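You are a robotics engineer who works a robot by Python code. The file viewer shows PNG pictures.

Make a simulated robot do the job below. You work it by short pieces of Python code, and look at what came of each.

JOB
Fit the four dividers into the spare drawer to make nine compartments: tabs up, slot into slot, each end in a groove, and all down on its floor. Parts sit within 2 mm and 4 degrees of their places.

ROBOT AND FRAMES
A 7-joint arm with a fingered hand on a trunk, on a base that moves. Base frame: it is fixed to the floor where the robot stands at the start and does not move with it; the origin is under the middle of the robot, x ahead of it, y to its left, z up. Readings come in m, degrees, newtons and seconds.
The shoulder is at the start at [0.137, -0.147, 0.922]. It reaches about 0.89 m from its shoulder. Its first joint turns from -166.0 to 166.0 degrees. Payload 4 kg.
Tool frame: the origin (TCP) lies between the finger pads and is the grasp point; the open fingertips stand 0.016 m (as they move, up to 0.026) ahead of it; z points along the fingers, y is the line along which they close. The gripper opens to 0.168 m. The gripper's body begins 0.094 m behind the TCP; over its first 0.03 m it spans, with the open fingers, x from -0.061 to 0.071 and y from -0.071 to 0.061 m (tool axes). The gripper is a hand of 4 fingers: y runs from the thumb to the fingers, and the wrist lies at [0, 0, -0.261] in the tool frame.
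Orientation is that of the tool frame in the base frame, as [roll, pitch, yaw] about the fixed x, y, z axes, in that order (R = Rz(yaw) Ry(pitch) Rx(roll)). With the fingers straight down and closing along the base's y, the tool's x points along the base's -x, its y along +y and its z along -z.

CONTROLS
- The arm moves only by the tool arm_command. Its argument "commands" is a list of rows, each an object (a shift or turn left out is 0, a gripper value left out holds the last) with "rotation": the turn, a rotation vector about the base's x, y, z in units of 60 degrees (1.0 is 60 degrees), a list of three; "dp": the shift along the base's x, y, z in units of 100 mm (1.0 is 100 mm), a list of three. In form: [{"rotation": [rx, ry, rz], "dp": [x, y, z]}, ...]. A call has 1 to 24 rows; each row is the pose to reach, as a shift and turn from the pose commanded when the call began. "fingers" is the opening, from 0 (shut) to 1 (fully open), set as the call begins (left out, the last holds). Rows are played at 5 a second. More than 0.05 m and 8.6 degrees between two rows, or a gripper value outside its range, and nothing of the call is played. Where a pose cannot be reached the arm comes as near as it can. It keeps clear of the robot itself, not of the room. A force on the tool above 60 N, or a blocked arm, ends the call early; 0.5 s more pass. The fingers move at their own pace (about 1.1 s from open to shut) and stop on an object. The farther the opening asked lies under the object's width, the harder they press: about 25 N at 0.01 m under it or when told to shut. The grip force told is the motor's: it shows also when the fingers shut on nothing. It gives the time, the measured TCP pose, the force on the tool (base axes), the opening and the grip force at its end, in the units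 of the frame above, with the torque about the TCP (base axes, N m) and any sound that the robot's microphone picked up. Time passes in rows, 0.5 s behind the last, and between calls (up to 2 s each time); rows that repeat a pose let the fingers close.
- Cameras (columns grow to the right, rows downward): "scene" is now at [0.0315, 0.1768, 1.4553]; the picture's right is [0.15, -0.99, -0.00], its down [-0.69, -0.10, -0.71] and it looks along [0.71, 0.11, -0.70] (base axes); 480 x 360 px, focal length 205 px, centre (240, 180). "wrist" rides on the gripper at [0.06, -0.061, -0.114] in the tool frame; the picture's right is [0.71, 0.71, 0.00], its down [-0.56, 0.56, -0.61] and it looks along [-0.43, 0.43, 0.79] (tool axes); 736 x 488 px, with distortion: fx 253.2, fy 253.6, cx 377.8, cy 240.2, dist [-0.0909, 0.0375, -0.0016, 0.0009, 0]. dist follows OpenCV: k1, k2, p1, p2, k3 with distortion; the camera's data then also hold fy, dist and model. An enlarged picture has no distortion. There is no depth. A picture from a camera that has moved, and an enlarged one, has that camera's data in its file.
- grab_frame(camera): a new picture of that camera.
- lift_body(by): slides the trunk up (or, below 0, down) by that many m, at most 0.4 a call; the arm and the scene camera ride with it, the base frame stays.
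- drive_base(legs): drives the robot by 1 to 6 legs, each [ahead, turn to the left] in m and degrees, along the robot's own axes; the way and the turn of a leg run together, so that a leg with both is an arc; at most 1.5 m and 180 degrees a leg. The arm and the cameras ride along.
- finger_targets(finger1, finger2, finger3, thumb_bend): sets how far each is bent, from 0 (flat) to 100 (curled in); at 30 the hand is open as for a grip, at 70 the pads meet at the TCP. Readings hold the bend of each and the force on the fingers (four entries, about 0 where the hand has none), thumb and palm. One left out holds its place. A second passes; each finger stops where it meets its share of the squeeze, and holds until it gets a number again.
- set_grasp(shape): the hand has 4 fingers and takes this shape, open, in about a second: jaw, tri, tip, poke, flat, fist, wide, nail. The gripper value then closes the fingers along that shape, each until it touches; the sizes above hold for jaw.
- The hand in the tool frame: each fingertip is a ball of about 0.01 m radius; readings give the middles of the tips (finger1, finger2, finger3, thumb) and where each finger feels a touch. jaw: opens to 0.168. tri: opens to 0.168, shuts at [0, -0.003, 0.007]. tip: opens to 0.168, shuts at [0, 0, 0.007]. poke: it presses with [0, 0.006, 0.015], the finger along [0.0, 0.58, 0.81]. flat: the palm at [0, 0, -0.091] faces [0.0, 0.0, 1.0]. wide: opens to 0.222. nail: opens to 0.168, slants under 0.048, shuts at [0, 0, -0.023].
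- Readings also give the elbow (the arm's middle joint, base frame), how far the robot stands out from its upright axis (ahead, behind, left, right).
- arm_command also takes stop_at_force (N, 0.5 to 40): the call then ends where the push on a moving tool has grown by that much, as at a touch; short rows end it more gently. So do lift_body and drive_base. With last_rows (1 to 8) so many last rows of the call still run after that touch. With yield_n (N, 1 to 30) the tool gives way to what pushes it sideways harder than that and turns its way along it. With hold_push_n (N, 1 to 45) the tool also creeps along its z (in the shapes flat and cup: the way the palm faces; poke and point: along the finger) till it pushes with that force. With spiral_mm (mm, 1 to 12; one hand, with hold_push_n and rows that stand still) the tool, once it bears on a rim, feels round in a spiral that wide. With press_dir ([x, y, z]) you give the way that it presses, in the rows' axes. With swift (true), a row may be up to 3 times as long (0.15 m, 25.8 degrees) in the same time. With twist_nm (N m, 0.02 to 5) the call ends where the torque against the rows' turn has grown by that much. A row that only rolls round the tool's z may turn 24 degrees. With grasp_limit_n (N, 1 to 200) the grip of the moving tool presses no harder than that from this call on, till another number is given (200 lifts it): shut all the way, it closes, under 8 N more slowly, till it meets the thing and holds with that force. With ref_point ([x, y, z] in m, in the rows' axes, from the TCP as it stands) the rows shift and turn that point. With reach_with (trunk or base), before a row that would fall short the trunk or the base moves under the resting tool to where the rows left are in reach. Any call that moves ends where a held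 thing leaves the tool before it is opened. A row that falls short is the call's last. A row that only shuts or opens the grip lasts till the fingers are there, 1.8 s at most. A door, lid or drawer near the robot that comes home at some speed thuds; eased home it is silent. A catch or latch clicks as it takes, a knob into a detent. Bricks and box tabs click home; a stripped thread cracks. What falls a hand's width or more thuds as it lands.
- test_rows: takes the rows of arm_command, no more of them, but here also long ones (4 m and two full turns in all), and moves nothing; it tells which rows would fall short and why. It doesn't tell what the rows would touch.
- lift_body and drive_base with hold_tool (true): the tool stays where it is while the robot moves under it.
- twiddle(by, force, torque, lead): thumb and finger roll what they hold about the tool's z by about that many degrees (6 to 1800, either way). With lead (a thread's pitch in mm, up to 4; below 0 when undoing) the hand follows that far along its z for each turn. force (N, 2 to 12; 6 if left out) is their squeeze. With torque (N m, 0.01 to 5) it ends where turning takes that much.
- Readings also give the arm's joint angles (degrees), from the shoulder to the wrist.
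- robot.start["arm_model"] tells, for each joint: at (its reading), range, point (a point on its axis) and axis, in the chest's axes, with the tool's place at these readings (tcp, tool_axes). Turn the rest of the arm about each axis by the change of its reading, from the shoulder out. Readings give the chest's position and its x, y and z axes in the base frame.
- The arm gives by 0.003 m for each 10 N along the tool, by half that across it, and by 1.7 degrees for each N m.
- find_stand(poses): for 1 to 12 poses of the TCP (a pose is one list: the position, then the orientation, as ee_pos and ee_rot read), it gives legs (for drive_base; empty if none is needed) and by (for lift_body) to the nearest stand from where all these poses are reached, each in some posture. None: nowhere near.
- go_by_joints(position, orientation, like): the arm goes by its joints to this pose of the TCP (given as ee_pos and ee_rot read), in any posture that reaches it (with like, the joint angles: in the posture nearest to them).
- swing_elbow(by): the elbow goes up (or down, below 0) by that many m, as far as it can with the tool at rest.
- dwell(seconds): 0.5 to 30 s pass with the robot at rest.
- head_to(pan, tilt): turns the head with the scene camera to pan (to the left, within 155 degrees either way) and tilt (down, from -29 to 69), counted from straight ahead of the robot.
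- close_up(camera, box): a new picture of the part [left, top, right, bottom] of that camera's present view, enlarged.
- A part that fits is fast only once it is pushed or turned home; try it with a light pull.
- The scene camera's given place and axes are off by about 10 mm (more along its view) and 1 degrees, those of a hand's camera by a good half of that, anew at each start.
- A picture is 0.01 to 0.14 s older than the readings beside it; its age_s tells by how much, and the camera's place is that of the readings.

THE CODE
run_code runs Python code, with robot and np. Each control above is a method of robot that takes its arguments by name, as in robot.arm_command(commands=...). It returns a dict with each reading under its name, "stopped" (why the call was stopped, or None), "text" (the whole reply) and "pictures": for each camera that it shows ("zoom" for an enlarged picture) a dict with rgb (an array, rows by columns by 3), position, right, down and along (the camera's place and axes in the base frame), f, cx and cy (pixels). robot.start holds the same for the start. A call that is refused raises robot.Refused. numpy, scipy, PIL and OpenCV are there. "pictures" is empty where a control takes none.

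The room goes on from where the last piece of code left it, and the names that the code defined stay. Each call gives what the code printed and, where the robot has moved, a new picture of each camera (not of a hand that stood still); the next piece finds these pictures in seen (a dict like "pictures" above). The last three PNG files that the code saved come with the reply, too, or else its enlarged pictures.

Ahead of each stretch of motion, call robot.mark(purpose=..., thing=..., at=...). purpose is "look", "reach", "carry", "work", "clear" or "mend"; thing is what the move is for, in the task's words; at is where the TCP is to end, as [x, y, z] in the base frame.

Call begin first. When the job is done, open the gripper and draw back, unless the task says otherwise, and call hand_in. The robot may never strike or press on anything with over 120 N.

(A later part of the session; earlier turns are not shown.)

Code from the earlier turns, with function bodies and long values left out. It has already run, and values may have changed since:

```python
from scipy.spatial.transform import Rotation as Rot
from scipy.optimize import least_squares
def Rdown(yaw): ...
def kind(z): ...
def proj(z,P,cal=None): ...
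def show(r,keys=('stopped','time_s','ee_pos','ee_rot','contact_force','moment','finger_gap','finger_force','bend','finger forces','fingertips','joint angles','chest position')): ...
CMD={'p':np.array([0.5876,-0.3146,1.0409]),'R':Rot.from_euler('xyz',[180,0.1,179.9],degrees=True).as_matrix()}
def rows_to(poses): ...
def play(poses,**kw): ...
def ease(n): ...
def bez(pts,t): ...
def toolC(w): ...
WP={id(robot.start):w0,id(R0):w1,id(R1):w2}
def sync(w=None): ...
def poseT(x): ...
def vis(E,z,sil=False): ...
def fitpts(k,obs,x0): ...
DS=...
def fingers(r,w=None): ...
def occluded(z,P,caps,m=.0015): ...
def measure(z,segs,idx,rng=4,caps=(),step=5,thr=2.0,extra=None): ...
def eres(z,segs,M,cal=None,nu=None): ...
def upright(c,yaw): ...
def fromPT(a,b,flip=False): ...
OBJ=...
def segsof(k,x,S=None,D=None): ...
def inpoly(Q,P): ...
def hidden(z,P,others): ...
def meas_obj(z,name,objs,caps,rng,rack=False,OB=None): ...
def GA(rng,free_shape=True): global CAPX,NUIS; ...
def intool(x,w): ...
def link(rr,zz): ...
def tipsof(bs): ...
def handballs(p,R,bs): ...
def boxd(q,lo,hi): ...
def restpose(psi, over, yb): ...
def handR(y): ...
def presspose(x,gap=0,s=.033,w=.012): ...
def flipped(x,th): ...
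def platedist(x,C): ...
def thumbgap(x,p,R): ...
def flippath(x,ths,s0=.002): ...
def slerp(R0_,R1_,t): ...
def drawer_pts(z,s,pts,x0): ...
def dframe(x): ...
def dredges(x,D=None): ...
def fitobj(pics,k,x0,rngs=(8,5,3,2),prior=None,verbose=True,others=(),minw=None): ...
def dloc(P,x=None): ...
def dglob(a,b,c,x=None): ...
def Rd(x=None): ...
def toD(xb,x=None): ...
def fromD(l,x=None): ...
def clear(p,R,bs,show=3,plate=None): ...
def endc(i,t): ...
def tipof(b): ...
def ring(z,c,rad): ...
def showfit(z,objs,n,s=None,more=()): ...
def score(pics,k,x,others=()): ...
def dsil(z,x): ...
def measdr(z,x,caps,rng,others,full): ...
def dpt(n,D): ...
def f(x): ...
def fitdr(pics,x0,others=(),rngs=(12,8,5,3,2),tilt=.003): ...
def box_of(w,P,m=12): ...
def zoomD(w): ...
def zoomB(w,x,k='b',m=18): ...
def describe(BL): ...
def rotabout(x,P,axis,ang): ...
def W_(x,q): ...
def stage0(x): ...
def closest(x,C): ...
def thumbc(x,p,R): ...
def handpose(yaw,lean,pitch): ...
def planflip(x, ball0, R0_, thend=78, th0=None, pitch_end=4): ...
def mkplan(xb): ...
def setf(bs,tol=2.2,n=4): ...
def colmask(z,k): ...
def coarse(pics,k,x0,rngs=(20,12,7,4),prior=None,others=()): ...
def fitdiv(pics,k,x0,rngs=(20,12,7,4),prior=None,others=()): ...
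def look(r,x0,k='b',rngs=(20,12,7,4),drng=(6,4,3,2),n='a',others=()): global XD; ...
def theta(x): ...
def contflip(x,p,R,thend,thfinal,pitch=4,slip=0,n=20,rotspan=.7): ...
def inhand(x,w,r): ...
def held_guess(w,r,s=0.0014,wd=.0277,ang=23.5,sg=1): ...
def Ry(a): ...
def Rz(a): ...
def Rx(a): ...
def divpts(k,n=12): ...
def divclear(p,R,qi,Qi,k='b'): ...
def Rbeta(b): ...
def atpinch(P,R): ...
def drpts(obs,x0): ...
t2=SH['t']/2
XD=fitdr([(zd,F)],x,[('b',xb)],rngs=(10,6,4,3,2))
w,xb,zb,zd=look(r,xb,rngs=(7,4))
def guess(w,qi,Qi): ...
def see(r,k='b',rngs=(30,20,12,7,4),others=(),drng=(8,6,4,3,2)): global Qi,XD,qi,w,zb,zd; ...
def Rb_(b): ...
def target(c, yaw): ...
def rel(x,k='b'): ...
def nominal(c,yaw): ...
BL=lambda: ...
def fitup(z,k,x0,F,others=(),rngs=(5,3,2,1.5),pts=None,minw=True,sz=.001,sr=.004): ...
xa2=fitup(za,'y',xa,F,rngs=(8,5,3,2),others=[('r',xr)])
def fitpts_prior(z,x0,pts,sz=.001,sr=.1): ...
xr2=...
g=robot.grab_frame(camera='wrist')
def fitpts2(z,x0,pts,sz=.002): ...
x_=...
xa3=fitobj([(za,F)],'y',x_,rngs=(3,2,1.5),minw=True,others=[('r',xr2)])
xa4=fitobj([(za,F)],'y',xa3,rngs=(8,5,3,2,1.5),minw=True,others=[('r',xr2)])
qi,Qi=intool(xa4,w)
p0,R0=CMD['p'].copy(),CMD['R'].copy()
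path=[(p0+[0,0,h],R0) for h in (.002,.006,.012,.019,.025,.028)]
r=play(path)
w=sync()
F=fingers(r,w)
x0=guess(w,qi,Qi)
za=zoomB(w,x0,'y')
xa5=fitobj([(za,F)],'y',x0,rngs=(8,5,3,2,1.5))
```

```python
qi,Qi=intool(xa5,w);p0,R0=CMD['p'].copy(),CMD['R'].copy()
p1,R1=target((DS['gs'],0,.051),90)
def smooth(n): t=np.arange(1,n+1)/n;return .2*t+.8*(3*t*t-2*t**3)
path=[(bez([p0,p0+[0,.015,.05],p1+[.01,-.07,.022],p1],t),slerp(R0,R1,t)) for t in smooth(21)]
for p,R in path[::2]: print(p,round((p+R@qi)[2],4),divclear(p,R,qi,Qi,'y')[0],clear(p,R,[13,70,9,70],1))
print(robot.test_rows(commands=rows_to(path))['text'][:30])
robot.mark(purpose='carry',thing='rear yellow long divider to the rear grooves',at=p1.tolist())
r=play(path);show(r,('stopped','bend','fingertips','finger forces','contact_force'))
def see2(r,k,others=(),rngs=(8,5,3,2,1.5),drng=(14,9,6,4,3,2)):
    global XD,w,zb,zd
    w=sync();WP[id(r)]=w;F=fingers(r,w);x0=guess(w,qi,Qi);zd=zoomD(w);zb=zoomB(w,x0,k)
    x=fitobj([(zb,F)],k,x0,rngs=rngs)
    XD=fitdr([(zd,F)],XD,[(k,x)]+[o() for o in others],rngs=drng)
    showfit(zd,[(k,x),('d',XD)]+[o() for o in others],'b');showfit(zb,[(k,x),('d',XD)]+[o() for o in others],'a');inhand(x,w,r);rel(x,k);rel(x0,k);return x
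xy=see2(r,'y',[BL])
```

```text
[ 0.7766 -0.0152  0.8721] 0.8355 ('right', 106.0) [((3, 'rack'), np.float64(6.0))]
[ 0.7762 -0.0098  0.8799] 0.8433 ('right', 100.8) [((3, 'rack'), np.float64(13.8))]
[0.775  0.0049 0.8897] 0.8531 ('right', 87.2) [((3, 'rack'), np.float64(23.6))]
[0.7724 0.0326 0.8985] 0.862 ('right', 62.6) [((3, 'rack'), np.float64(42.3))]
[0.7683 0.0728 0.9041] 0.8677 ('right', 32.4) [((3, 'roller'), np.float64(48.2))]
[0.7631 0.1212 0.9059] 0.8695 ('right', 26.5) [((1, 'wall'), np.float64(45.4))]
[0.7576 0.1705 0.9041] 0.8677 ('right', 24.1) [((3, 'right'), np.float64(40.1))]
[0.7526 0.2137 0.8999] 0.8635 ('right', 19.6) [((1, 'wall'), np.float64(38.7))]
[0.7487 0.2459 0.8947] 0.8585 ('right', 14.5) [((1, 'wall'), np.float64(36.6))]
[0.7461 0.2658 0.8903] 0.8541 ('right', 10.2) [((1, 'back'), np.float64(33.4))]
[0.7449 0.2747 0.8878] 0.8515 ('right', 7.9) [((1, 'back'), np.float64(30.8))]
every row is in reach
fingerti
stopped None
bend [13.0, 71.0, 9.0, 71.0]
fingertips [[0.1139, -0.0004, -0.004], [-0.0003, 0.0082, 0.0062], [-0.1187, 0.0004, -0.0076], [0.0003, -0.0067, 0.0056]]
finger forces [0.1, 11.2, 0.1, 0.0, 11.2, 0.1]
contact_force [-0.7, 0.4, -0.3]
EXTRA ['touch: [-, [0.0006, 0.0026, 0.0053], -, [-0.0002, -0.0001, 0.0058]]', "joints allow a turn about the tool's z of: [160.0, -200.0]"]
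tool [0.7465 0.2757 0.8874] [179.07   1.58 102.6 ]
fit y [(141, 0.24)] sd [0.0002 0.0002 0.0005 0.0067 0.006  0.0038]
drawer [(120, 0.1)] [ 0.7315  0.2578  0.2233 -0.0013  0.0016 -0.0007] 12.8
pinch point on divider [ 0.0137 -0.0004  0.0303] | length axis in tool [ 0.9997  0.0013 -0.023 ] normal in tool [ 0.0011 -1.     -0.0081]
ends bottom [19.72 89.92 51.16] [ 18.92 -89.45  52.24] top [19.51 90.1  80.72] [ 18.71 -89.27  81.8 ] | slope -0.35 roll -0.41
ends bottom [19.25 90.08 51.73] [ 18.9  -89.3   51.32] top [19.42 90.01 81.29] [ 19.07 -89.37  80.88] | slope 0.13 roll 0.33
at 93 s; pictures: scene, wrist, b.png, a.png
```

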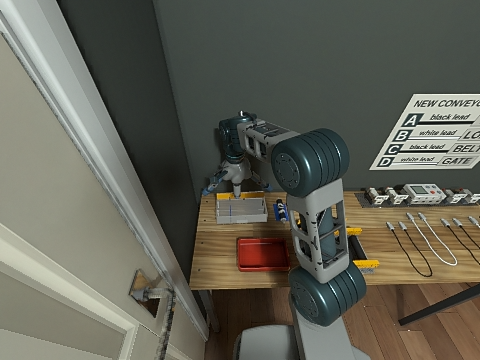

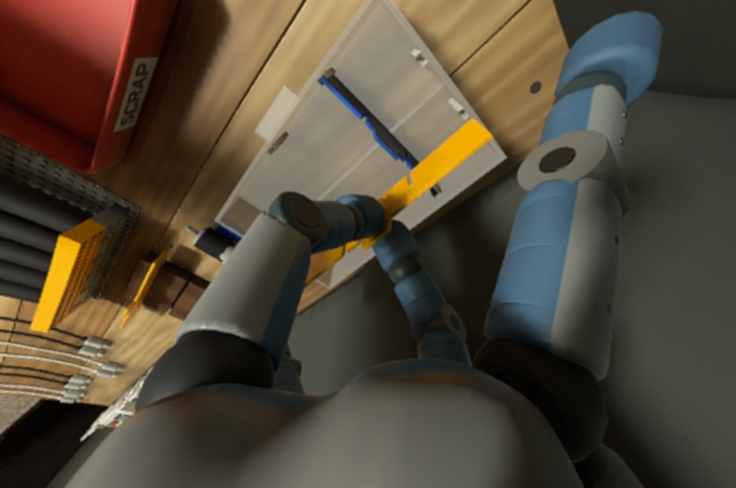

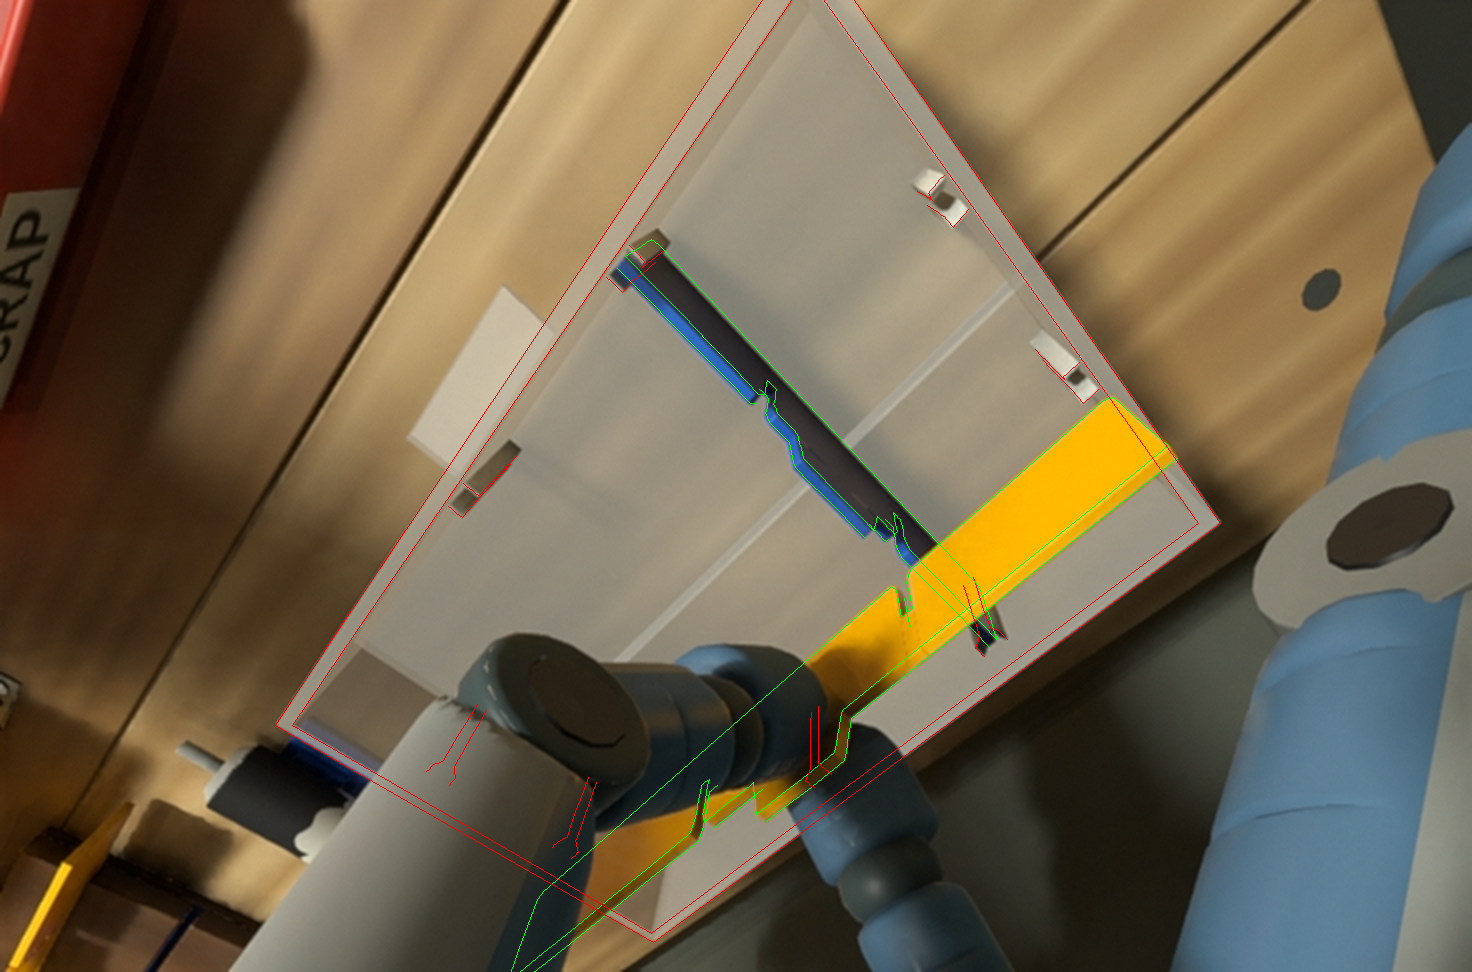

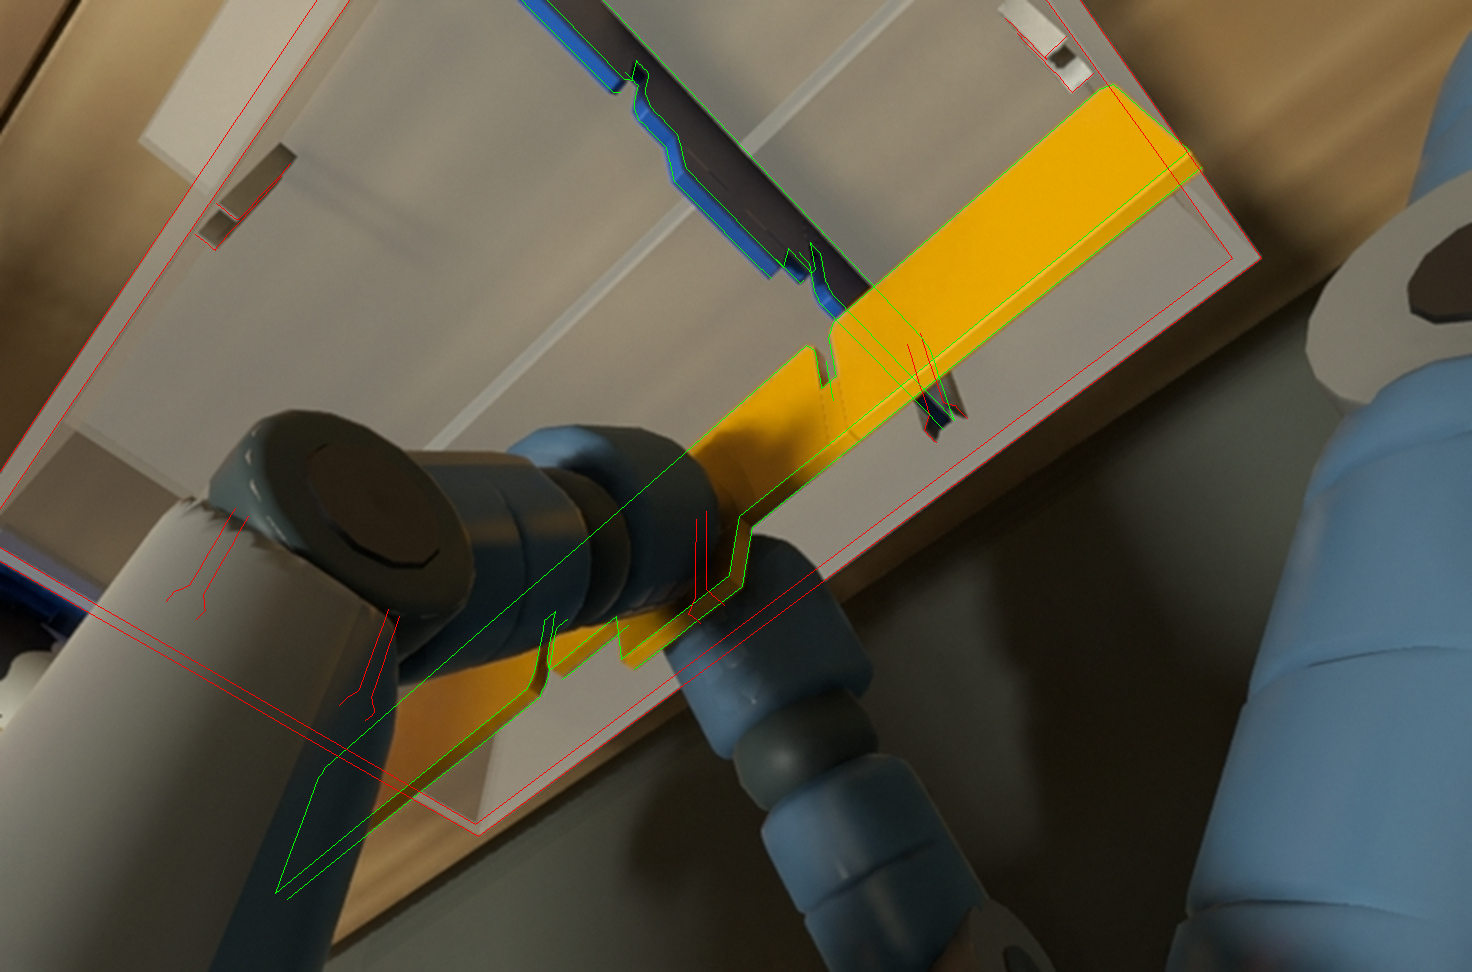

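```python
def avg(a,b): return (a[0]+b[0])/2,slerp(a[1],b[1],.5)
qi,Qi=avg((qi,Qi),intool(xy,w))
def tipclear(p,R,r):
    w_,l,H=DS['W']/2,DS['L']/2,DS['H'];o=[]
    for i in (0,2):
        q=dloc(p+R@np.array(r['fingertips'][i]));o.append((np.round(q*1000,1),round(boxd(q,[-w_,-l,0],[w_,l,H])*1000,1)))
    return o
pf,Rf=target((DS['gs'],0,.0025),90);print(tipclear(pf,Rf,r),clear(pf,Rf,[14,70,10,70],4))
path=[target((DS['gs'],0,z_),90) for z_ in (.0495,.047,.0445,.042,.039,.036,.033,.030,.027,.024,.021)]
robot.mark(purpose='carry',thing='rear yellow long divider down into its grooves',at=path[-1][0].tolist())
r=play(path,stop_at_force=3);show(r,('stopped','bend','fingertips','finger forces','contact_force'))
xy=see2(r,'y',[BL],drng=(8,6,4,3,2))
```

```text
[(array([ 19.1, 127.8,  39.6]), np.float64(34.8)), (array([  19.8, -104.6,   49.5]), np.float64(13.1))] [((1, 'back'), np.float64(-0.0)), ((2, 'right'), np.float64(3.8)), ((2, 'ribs'), np.float64(12.6)), ((1, 'ribs'), np.float64(15.2))]
stopped None
bend [13.0, 71.0, 9.0, 71.0]
fingertips [[0.1139, -0.0004, -0.004], [-0.0003, 0.0082, 0.0062], [-0.1187, 0.0004, -0.0076], [0.0003, -0.0067, 0.0056]]
finger forces [0.0, 11.3, 0.0, 0.0, 11.1, 0.0]
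contact_force [0.2, 0.5, 0.0]
EXTRA ['touch: [-, [-0.0005, 0.0023, 0.0056], -, [-0.0002, -0.0004, 0.0062]]', "joints allow a turn about the tool's z of: [160.0, -200.0]"]
tool [0.7462 0.2756 0.8583] [179.18   1.57 102.68]
fit y [(137, 0.25)] sd [0.0003 0.0002 0.0006 0.0097 0.0085 0.0055]
drawer [(95, 0.56)] [ 0.7316  0.2575  0.2083 -0.0007 -0.0195  0.0014] 11.93
pinch point on divider [ 0.0137 -0.0003  0.0304] | length axis in tool [ 0.9997  0.0011 -0.0231] normal in tool [ 0.0009 -1.     -0.0062]
ends bottom [17.68 90.01 23.31] [ 19.91 -89.34  20.72] top [17.28 89.57 52.86] [ 19.51 -89.77  50.28] | slope 0.83 roll -0.78
ends bottom [17.36 90.07 23.71] [ 19.77 -89.26  20.39] top [17.2  89.52 53.26] [ 19.62 -89.81  49.94] | slope 1.06 roll -0.31
at 95 s; pictures: scene, wrist, b.png, a.png
```

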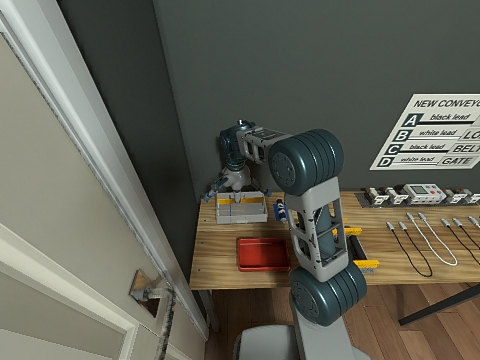

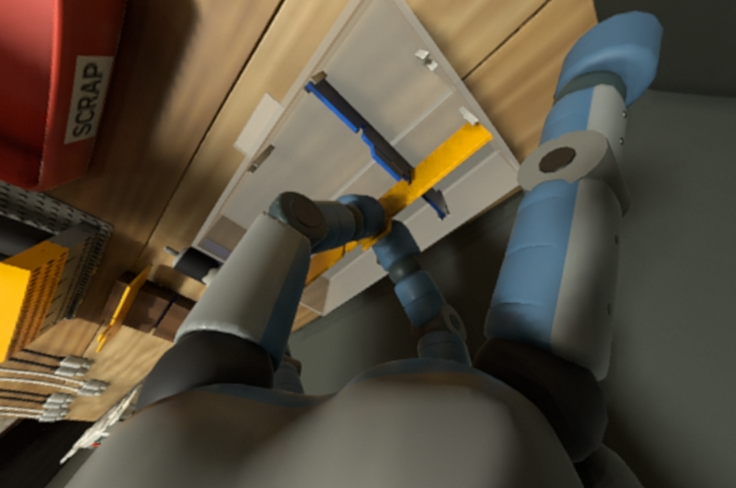

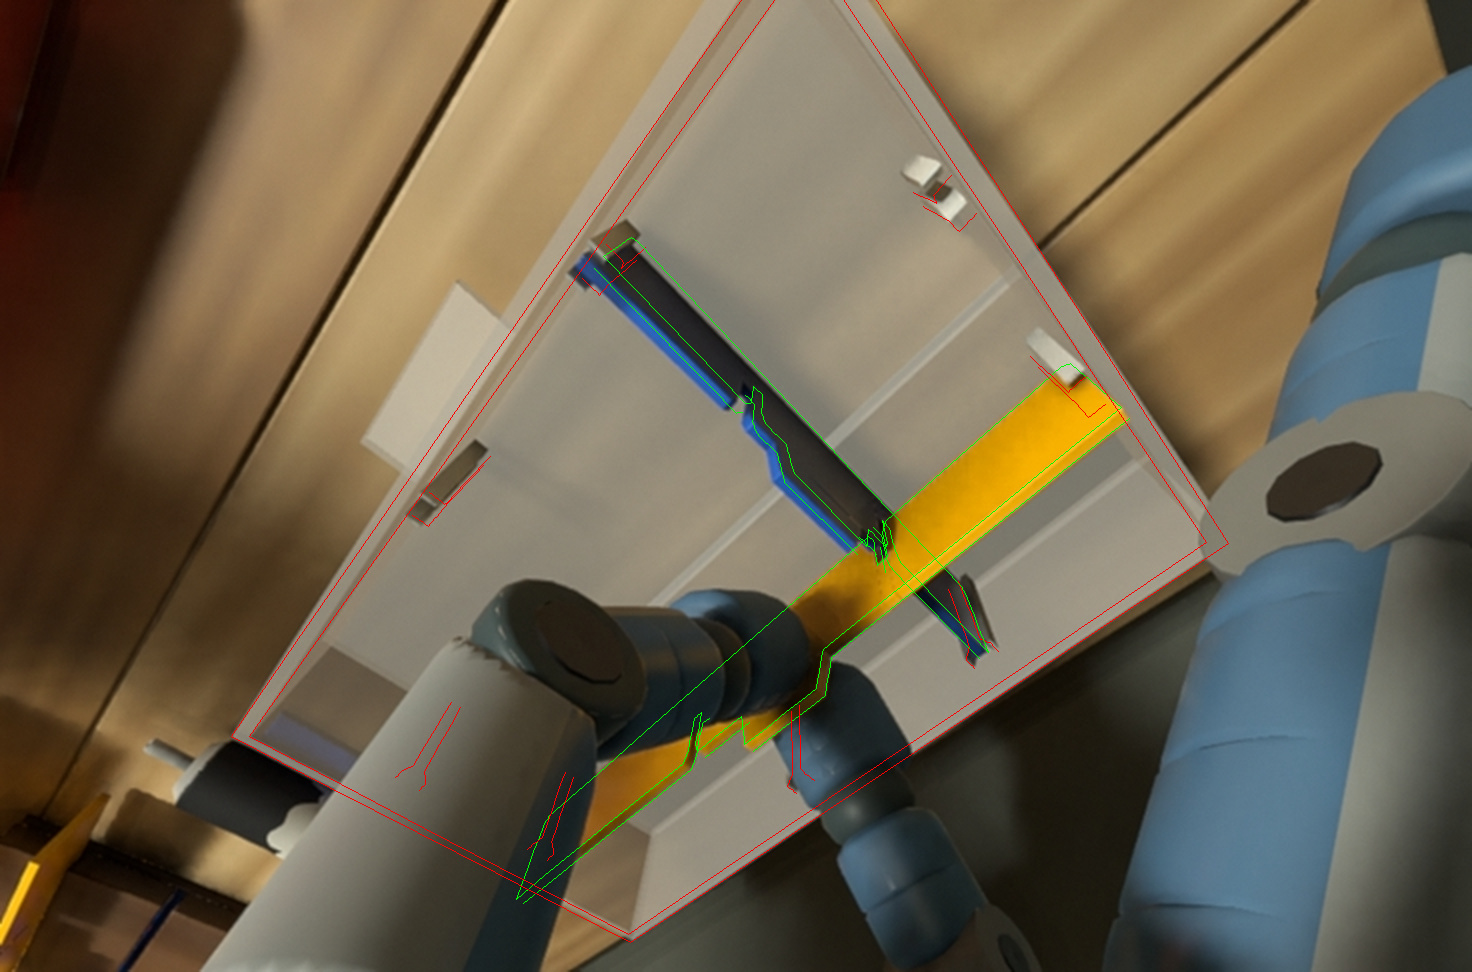

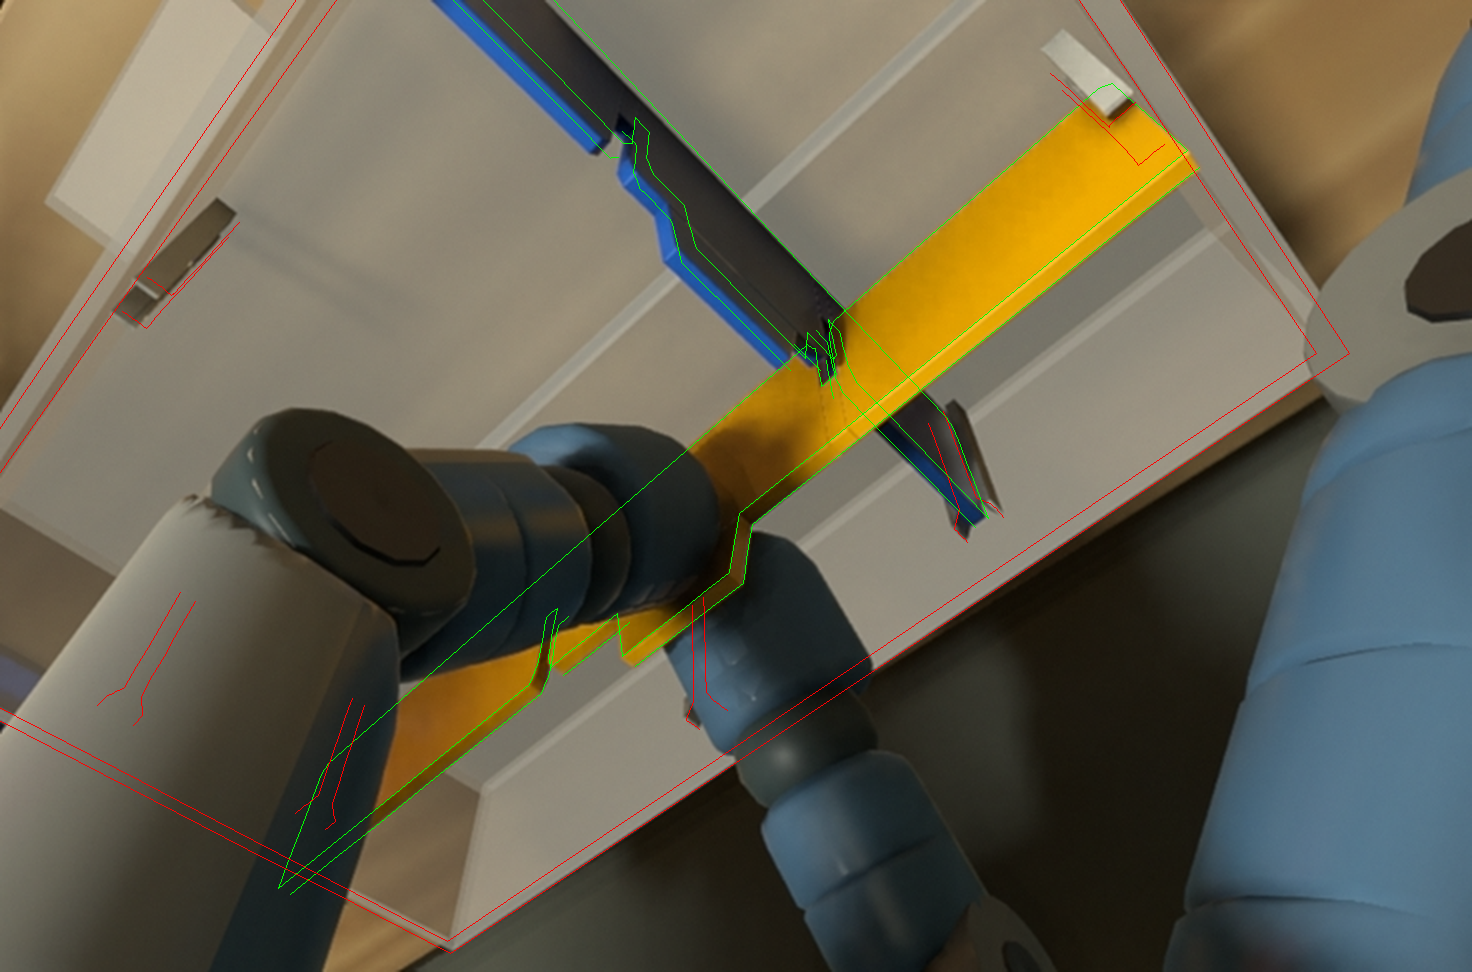

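```python
XDp=np.array([0.7315,0.2578,0.2233,-0.0013,0.0016,-0.0007]);XD=XDp.copy();F=fingers(r,w)
XD=fitdr([(zd,F)],XDp,[('y',xy),BL()],rngs=(3,3,2,2))
showfit(zd,[('y',xy),('d',XD),BL()],'b');rel(xy,'y');rel(guess(w,qi,Qi),'y')
```

```text
drawer [(116, 0.14)] [ 0.7303  0.2578  0.2241  0.0007  0.0009 -0.0004] 12.84
ends bottom [20.5  89.59 20.  ] [ 19.88 -89.79  20.92] top [20.28 89.74 49.55] [ 19.65 -89.63  50.48] | slope -0.29 roll -0.43
ends bottom [20.18 89.66 20.39] [ 19.73 -89.72  20.58] top [20.2  89.69 49.95] [ 19.76 -89.68  50.14] | slope -0.06 roll 0.05
at 95 s; pictures: b.png
```

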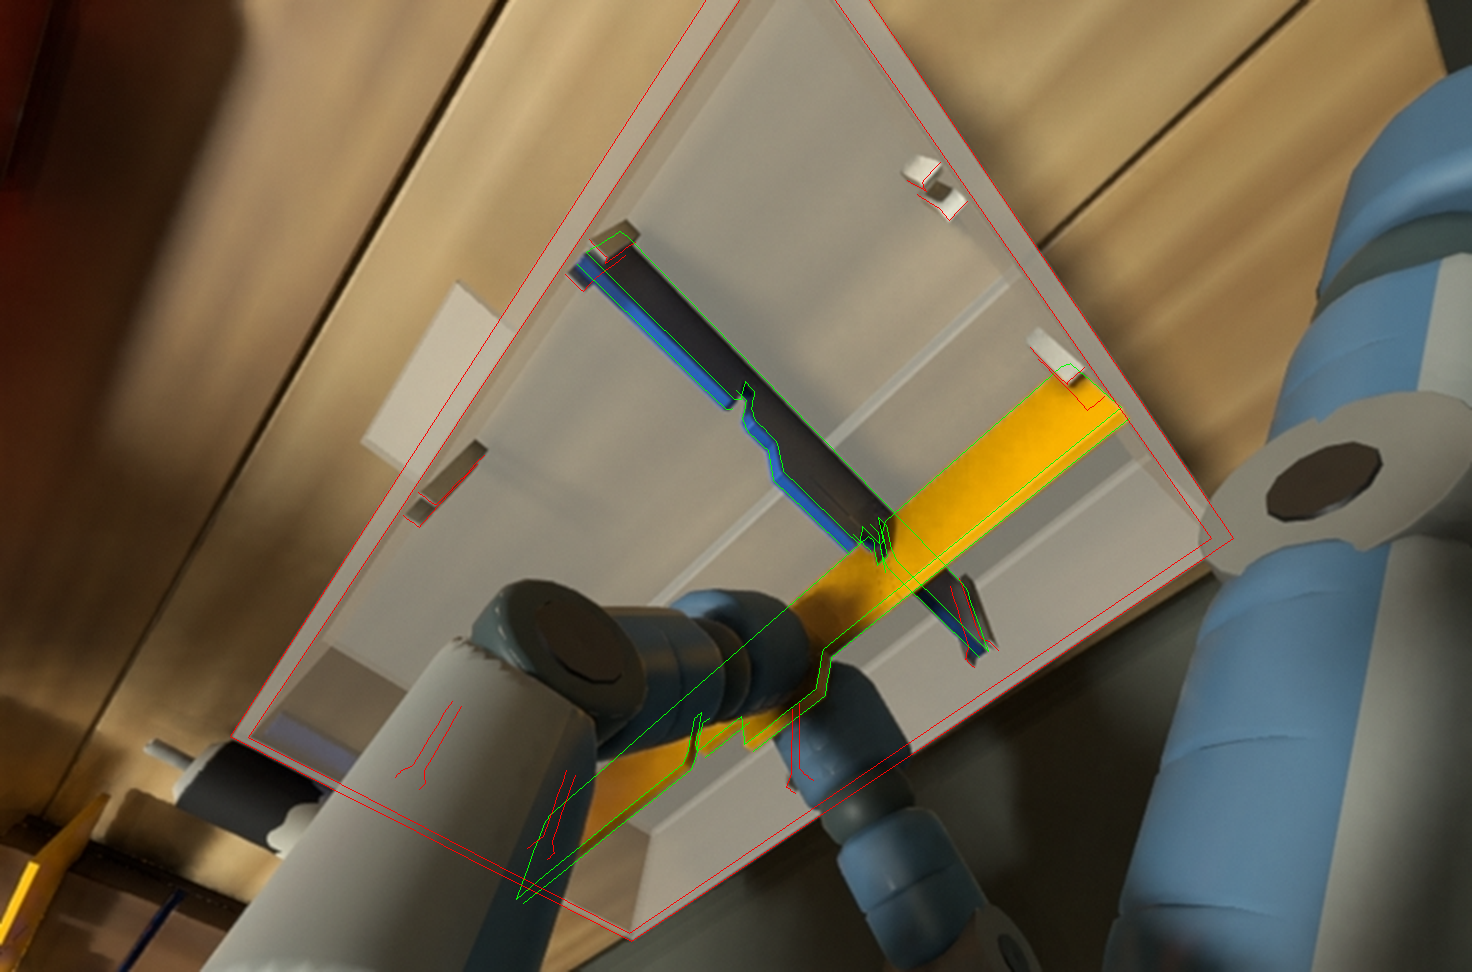

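```python
path=[target((DS['gs'],0,z_),90) for z_ in (.018,.014,.010,.007,.0045,.003,.002,.0012)]
robot.mark(purpose='carry',thing='rear yellow long divider down to the drawer floor',at=path[-1][0].tolist())
r=play(path,stop_at_force=4);show(r,('stopped','bend','fingertips','finger forces','contact_force'))
xy=see2(r,'y',[BL],drng=(4,3,2,2))
```

```text
stopped None
bend [13.0, 71.0, 9.0, 71.0]
fingertips [[0.1139, -0.0004, -0.004], [-0.0003, 0.0082, 0.0062], [-0.1187, 0.0004, -0.0076], [0.0003, -0.0067, 0.0056]]
finger forces [0.1, 11.3, 0.1, 0.0, 11.3, 0.0]
contact_force [0.4, -0.2, 1.4]
EXTRA ['touch: [-, [0.0, 0.0018, 0.0059], -, [0.0, -0.0006, 0.0058]]', "joints allow a turn about the tool's z of: [160.0, -200.0]"]
tool [0.7461 0.2756 0.8397] [179.18   1.5  102.66]
fit y [(141, 0.15)] sd [0.0002 0.0001 0.0005 0.0065 0.006  0.0037]
drawer [(111, 0.15)] [ 0.73    0.2574  0.2239  0.0001  0.0024 -0.0004] 12.83
pinch point on divider [ 0.0133 -0.0006  0.0297] | length axis in tool [ 0.9997 -0.0029 -0.026 ] normal in tool [-0.0031 -1.     -0.0082]
ends bottom [20.09 90.45  2.79] [ 20.14 -88.92   3.24] top [19.94 90.53 32.35] [ 19.99 -88.85  32.8 ] | slope -0.14 roll -0.29
ends bottom [20.45 90.04  2.32] [ 19.97 -89.33   2.56] top [20.48 90.08 31.88] [ 20.   -89.29  32.12] | slope -0.07 roll 0.06
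at 97 s; pictures: scene, wrist, b.png, a.png
```

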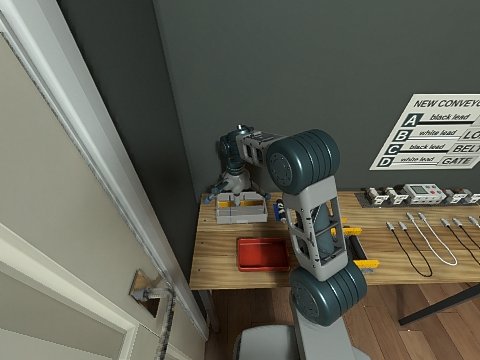

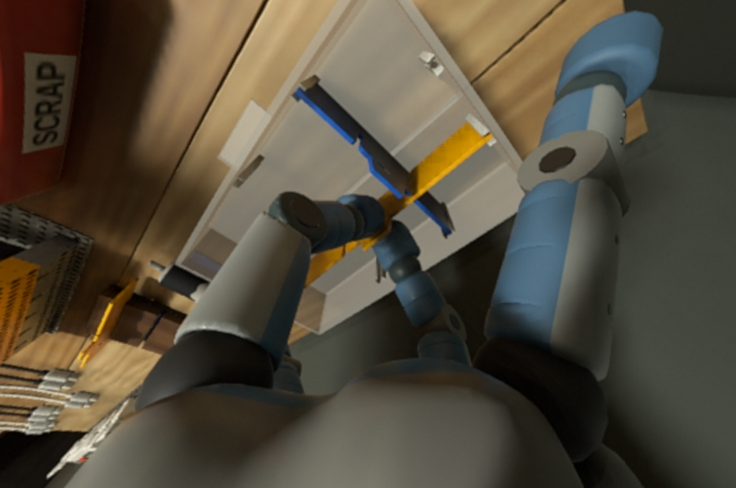

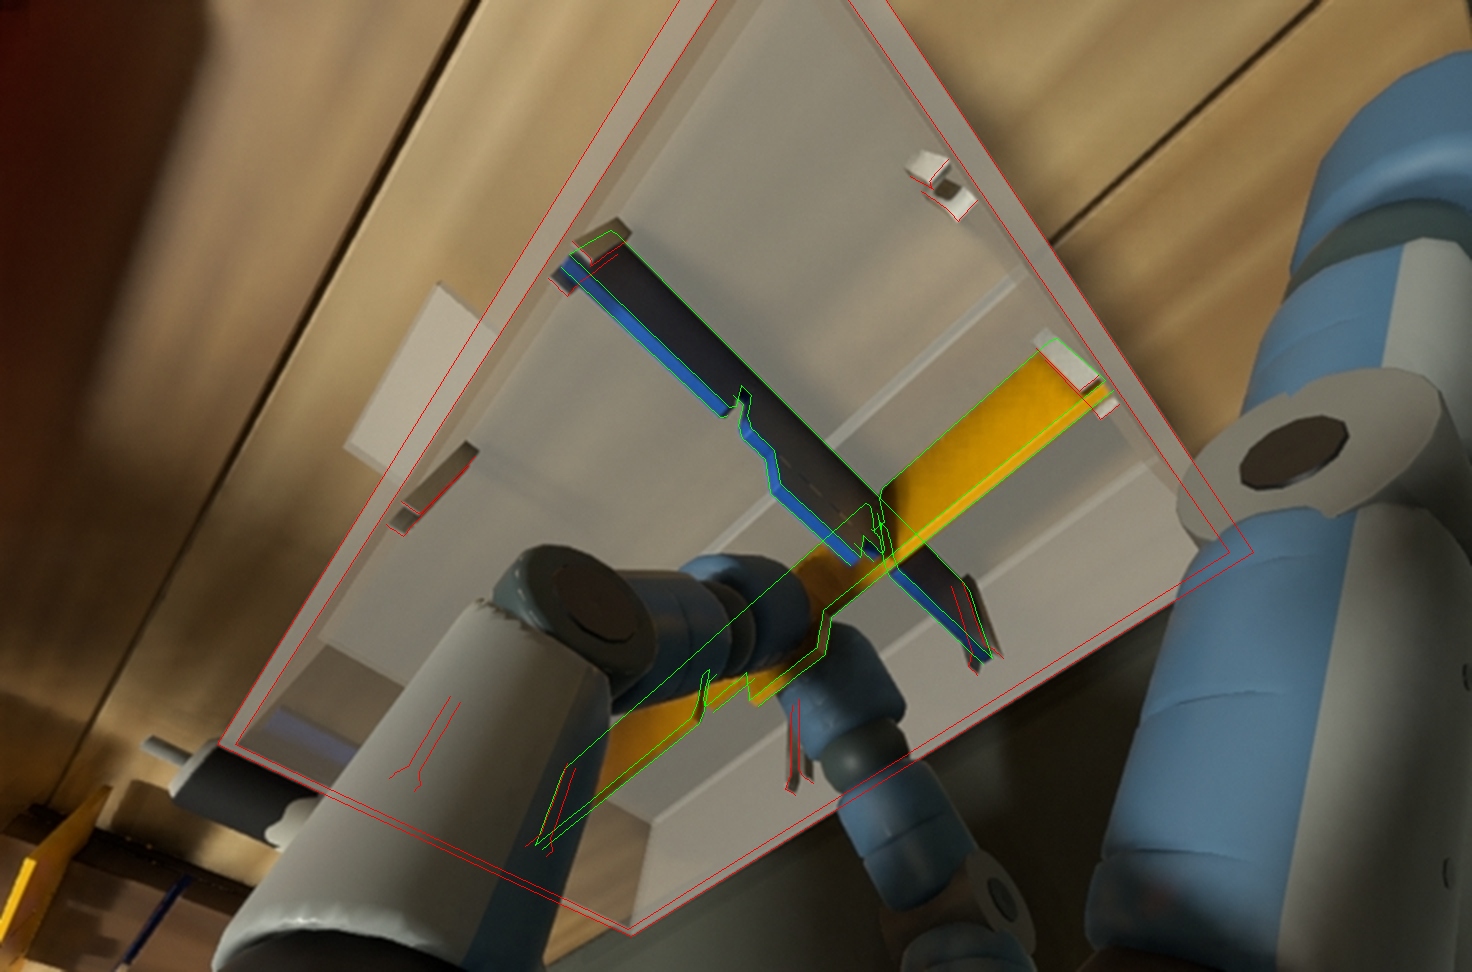

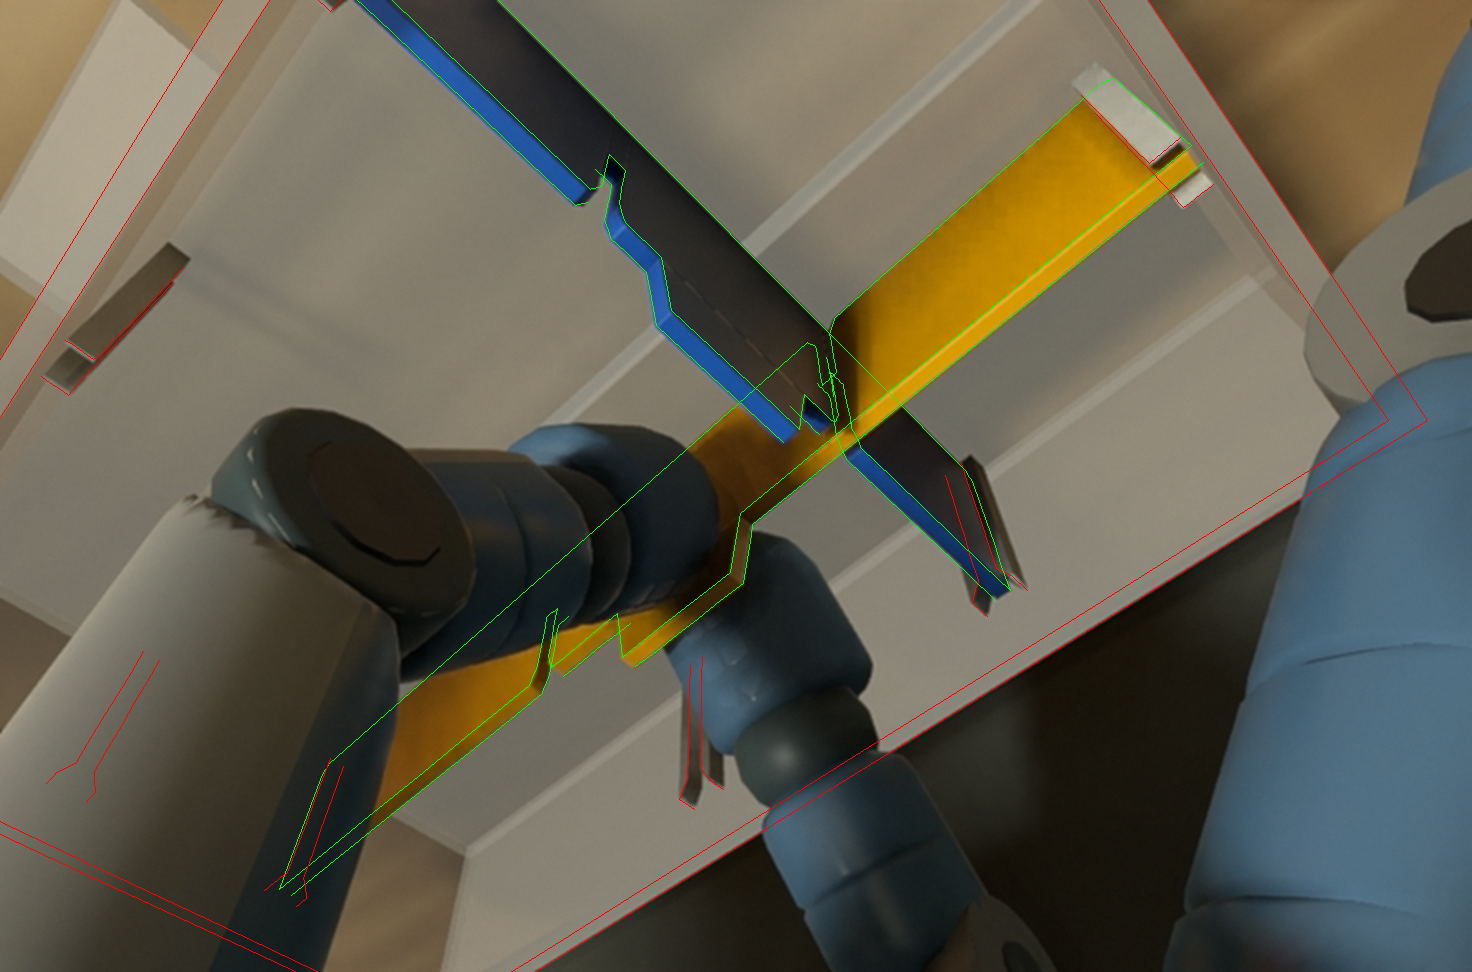

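```python
YA=lambda:('y',nominal((DS['gs'],0,DS['tf']),90))
p0,R0=CMD['p'].copy(),CMD['R'].copy()
xc=OBJ['c0'][1].copy();xc[:2]+=[.001,-.0005];qc,Qc=poseT(xc);tabc=qc+Qc@[.0145,0,.0405];print(tabc,np.degrees(xc[5])+360)
ph=np.r_[tabc[:2],.872]
def yawpath(Ra,Rb,dy,t):
    # turn about the vertical by dy degrees, blending in the small rest
    Rm=Rz(dy)@Ra;return Rz(dy*t)@slerp(Ra,Rz(-dy)@Rb,t)
Rh=Rdown(282.8)
pathG=[(p0+[0,0,h],R0) for h in (.004,.014)]
N=22
for t,u in zip(ease(N),np.arange(1,N+1)/N):
    v=np.clip((u-.1)/.84,0,1);v=.25*v+.75*v*v*(3-2*v)
    pathG.append((bez([p0+[0,0,.014],p0+[-.01,0,.11],[.665,.16,.925],ph+[-.012,.02,.085],ph],t),yawpath(R0,Rh,180,v)))
print([clear(p,R,[5,69,5,68],1)[0] for p,R in pathG])
print(np.round([np.degrees(Rot.from_matrix(b[1]@a[1].T).magnitude()) for a,b in zip(pathG[:-1],pathG[1:])],1))
rows=rows_to(pathG);print(np.round([np.linalg.norm(q['rotation'])*60 for q in rows],1),rows[-1])
print(robot.test_rows(commands=rows)['text'])
pg=tabc-[0,0,.0024];print(clear(pg,Rh,[5,69,5,68],8),clear(pg,Rh,[23,70,23,70],8))
```

```text
[ 0.7165 -0.0591  0.8458] 282.9593682062301
[((1, 'back'), np.float64(0.3)), ((1, 'back'), np.float64(4.1)), ((1, 'back'), np.float64(10.9)), ((1, 'back'), np.float64(19.2)), ((1, 'back'), np.float64(29.5)), ((1, 'back'), np.float64(40.8)), ((3, 'front'), np.float64(49.9)), ((2, 'wall'), np.float64(53.0)), ((2, 'wall'), np.float64(42.5)), ((2, 'wall'), np.float64(33.1)), ((2, 'wall'), np.float64(26.6)), ((2, 'wall'), np.float64(24.2)), ((2, 'wall'), np.float64(27.0)), ((2, 'wall'), np.float64(35.6)), ((2, 'wall'), np.float64(49.4)), ((2, 'wall'), np.float64(67.5)), ((1, 'conv'), np.float64(61.4)), ((3, 'rack'), np.float64(53.4)), ((3, 'rack'), np.float64(47.2)), ((3, 'rack'), np.float64(39.8)), ((3, 'rack'),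 np.float64(31.4)), ((3, 'rack'), np.float64(22.4)), ((3, 'rack'), np.float64(13.5)), ((3, 'rack'), np.float64(5.2))]
[ 0.   0.   0.   2.7  5.3  7.2  8.9 10.3 11.4 12.3 12.9 13.3 13.4 13.2 12.8 12.2 11.3 10.1  8.7  7.   5.   2.2  0. ]
[  0.    0.    0.    0.    2.7   8.   15.2  24.   34.3  45.7  58.   70.9  84.2  97.6 110.8 123.7 135.9 147.1 157.2 165.9 172.9 177.9 179.9 179.9] {'dp': [-0.2965550691320784, -3.3465445309994726, 0.3227880495692481], 'rotation': [0.029625878793364403, -0.03362287489115876, -2.997476248023498]}
every row is in reach
fingertips at the last pose, as now bent (base frame): [[0.742, -0.17, 0.874], [0.709, -0.061, 0.865], [0.69, 0.057, 0.879], [0.724, -0.057, 0.865]]
[((3, 'rack'), np.float64(-13.5)), ((1, 'rack'), np.float64(-12.5)), ((1, 'conv'), np.float64(5.8)), ((2, 'rack'), np.float64(11.3)), ((2, 'roller'), np.float64(14.1)), ((3, 'floor'), np.float64(19.3)), ((1, 'floor'), np.float64(20.7)), ((0, 'rack'), np.float64(29.4))] [((3, 'rack'), np.float64(-13.5)), ((1, 'rack'), np.float64(-12.5)), ((2, 'rack'), np.float64(-3.9)), ((0, 'rack'), np.float64(7.0)), ((1, 'conv'), np.float64(7.3)), ((3, 'floor'), np.float64(20.1)), ((2, 'roller'), np.float64(20.9)), ((1, 'floor'), np.float64(21.1))]
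at 97 s; pictures: scene, wrist
```

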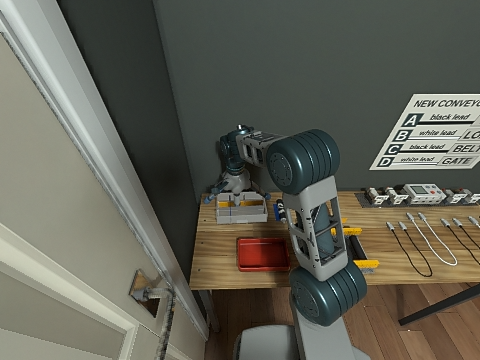

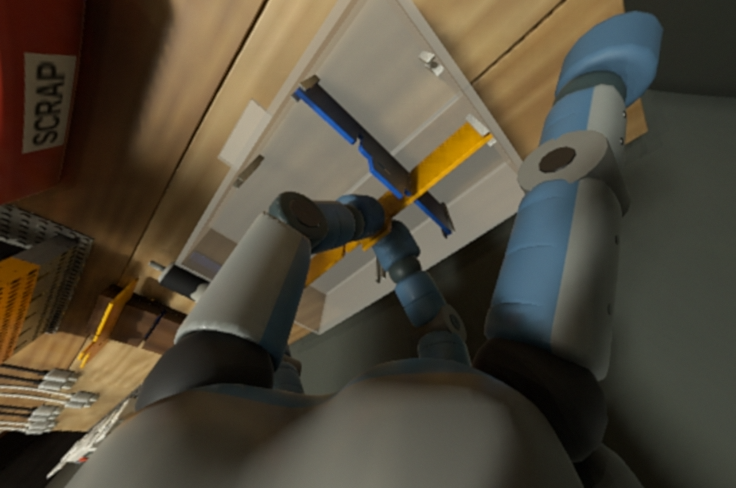

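```python
def rows_to(poses):
    rows=[];prev=np.zeros(3)
    for p,R in poses:
        v=np.degrees(Rot.from_matrix(R@CMD['R'].T).as_rotvec());a=np.linalg.norm(v)
        if a>90 and v@prev<0: v=v*(a-360)/a
        prev=v;rows.append({'dp':((np.array(p)-CMD['p'])*10).tolist(),'rotation':(v/60).tolist()})
    return rows
pathG=[(p0+[0,0,h],R0) for h in (.004,.014)]
for t,u in zip(ease(N),np.arange(1,N+1)/N):
    v=np.clip((u-.1)/.84,0,1);v=.25*v+.75*v*v*(3-2*v)
    pathG.append((bez([p0+[0,0,.014],p0+[-.01,0,.11],[.665,.16,.925],ph+[-.012,.02,.085],ph],t),yawpath(R0,Rh,-180,v)))
print([clear(p,R,[5,69,5,68],1)[0] for p,R in pathG])
rows=rows_to(pathG);print(np.round([q['rotation'][2]*60 for q in rows],1))
print(robot.test_rows(commands=rows)['text']);print(r['joint angles'] if 'joint angles' in r else r.keys());print([j.get('range') for j in robot.start['arm_model']['joints']] if isinstance(robot.start['arm_model'],dict) and 'joints' in robot.start['arm_model'] else robot.start['arm_model'])
```

```text
[((1, 'back'), np.float64(0.3)), ((1, 'back'), np.float64(4.1)), ((1, 'back'), np.float64(10.9)), ((1, 'back'), np.float64(19.2)), ((1, 'back'), np.float64(29.6)), ((1, 'back'), np.float64(40.8)), ((3, 'front'), np.float64(49.8)), ((3, 'front'), np.float64(52.9)), ((0, 'wall'), np.float64(49.3)), ((0, 'wall'), np.float64(38.8)), ((0, 'wall'), np.float64(30.8)), ((0, 'wall'), np.float64(26.6)), ((0, 'wall'), np.float64(27.5)), ((0, 'wall'), np.float64(34.0)), ((0, 'wall'), np.float64(45.9)), ((0, 'wall'), np.float64(62.3)), ((1, 'conv'), np.float64(61.8)), ((1, 'rack'), np.float64(54.9)), ((3, 'rack'), np.float64(47.2)), ((3, 'rack'), np.float64(39.8)), ((3, 'rack'), np.float64(31.4)), ((3, 'rack'), np.float64(22.4)), ((3, 'rack'), np.float64(13.5)), ((3, 'rack'), np.float64(5.2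))]
[   0.     0.     0.     0.    -2.7   -8.   -15.2  -24.   -34.3  -45.6  -57.9  -70.8  -84.   -97.4 -110.6 -123.5 -135.6 -146.9 -157.  -165.6 -172.6 -177.7
 -179.8 -179.8]
every row is in reach
fingertips at the last pose, as now bent (base frame): [[0.742, -0.17, 0.874], [0.709, -0.061, 0.865], [0.69, 0.057, 0.879], [0.724, -0.057, 0.865]]
[-11.3, -27.2, 25.6, 96.8, 3.2, 57.5, 23.0]
{'at': [62.46, -22.58, -2.84, 92.84, -27.17, 90.0, -102.71], 'range': [[-164.0, 164.0], [-135.0, 135.0], [-84.0, 118.0], [2.0, 147.0], [-84.0, 84.0], [-115.0, 115.0], [-172.0, 172.0]], 'point': [[0.06, 0.0, -0.1597], [0.1368, -0.1471, -0.0797], [0.1368, -0.1471, 0.0001], [0.1544, -0.1618, 0.2638], [0.3167, -0.2974, 0.2998], [0.3898, -0.3139, 0.2998], [0.3898, -0.3139, 0.2298]], 'axis': [[0.0, -0.0001, -1.0], [0.0, -0.0001, -1.0], [0.6411, 0.7675, 0.0], [0.6411, 0.7675, 0.0], [0.0, 0.0, -1.0], [0.2198, 0.9755, 0.0], [0.0, -0.0001, -1.0]], 'slides': [False, False, False, False, False, False, False], 'tcp': [0.3898, -0.3139, 0.039], 'tool_axes': [[-1.0, -0.0001, 0.0], [-0.0001, 1.0, -0.0001], [0.0, -0.0001, -1.0]]}
at 97 s; pictures: scene, wrist
```

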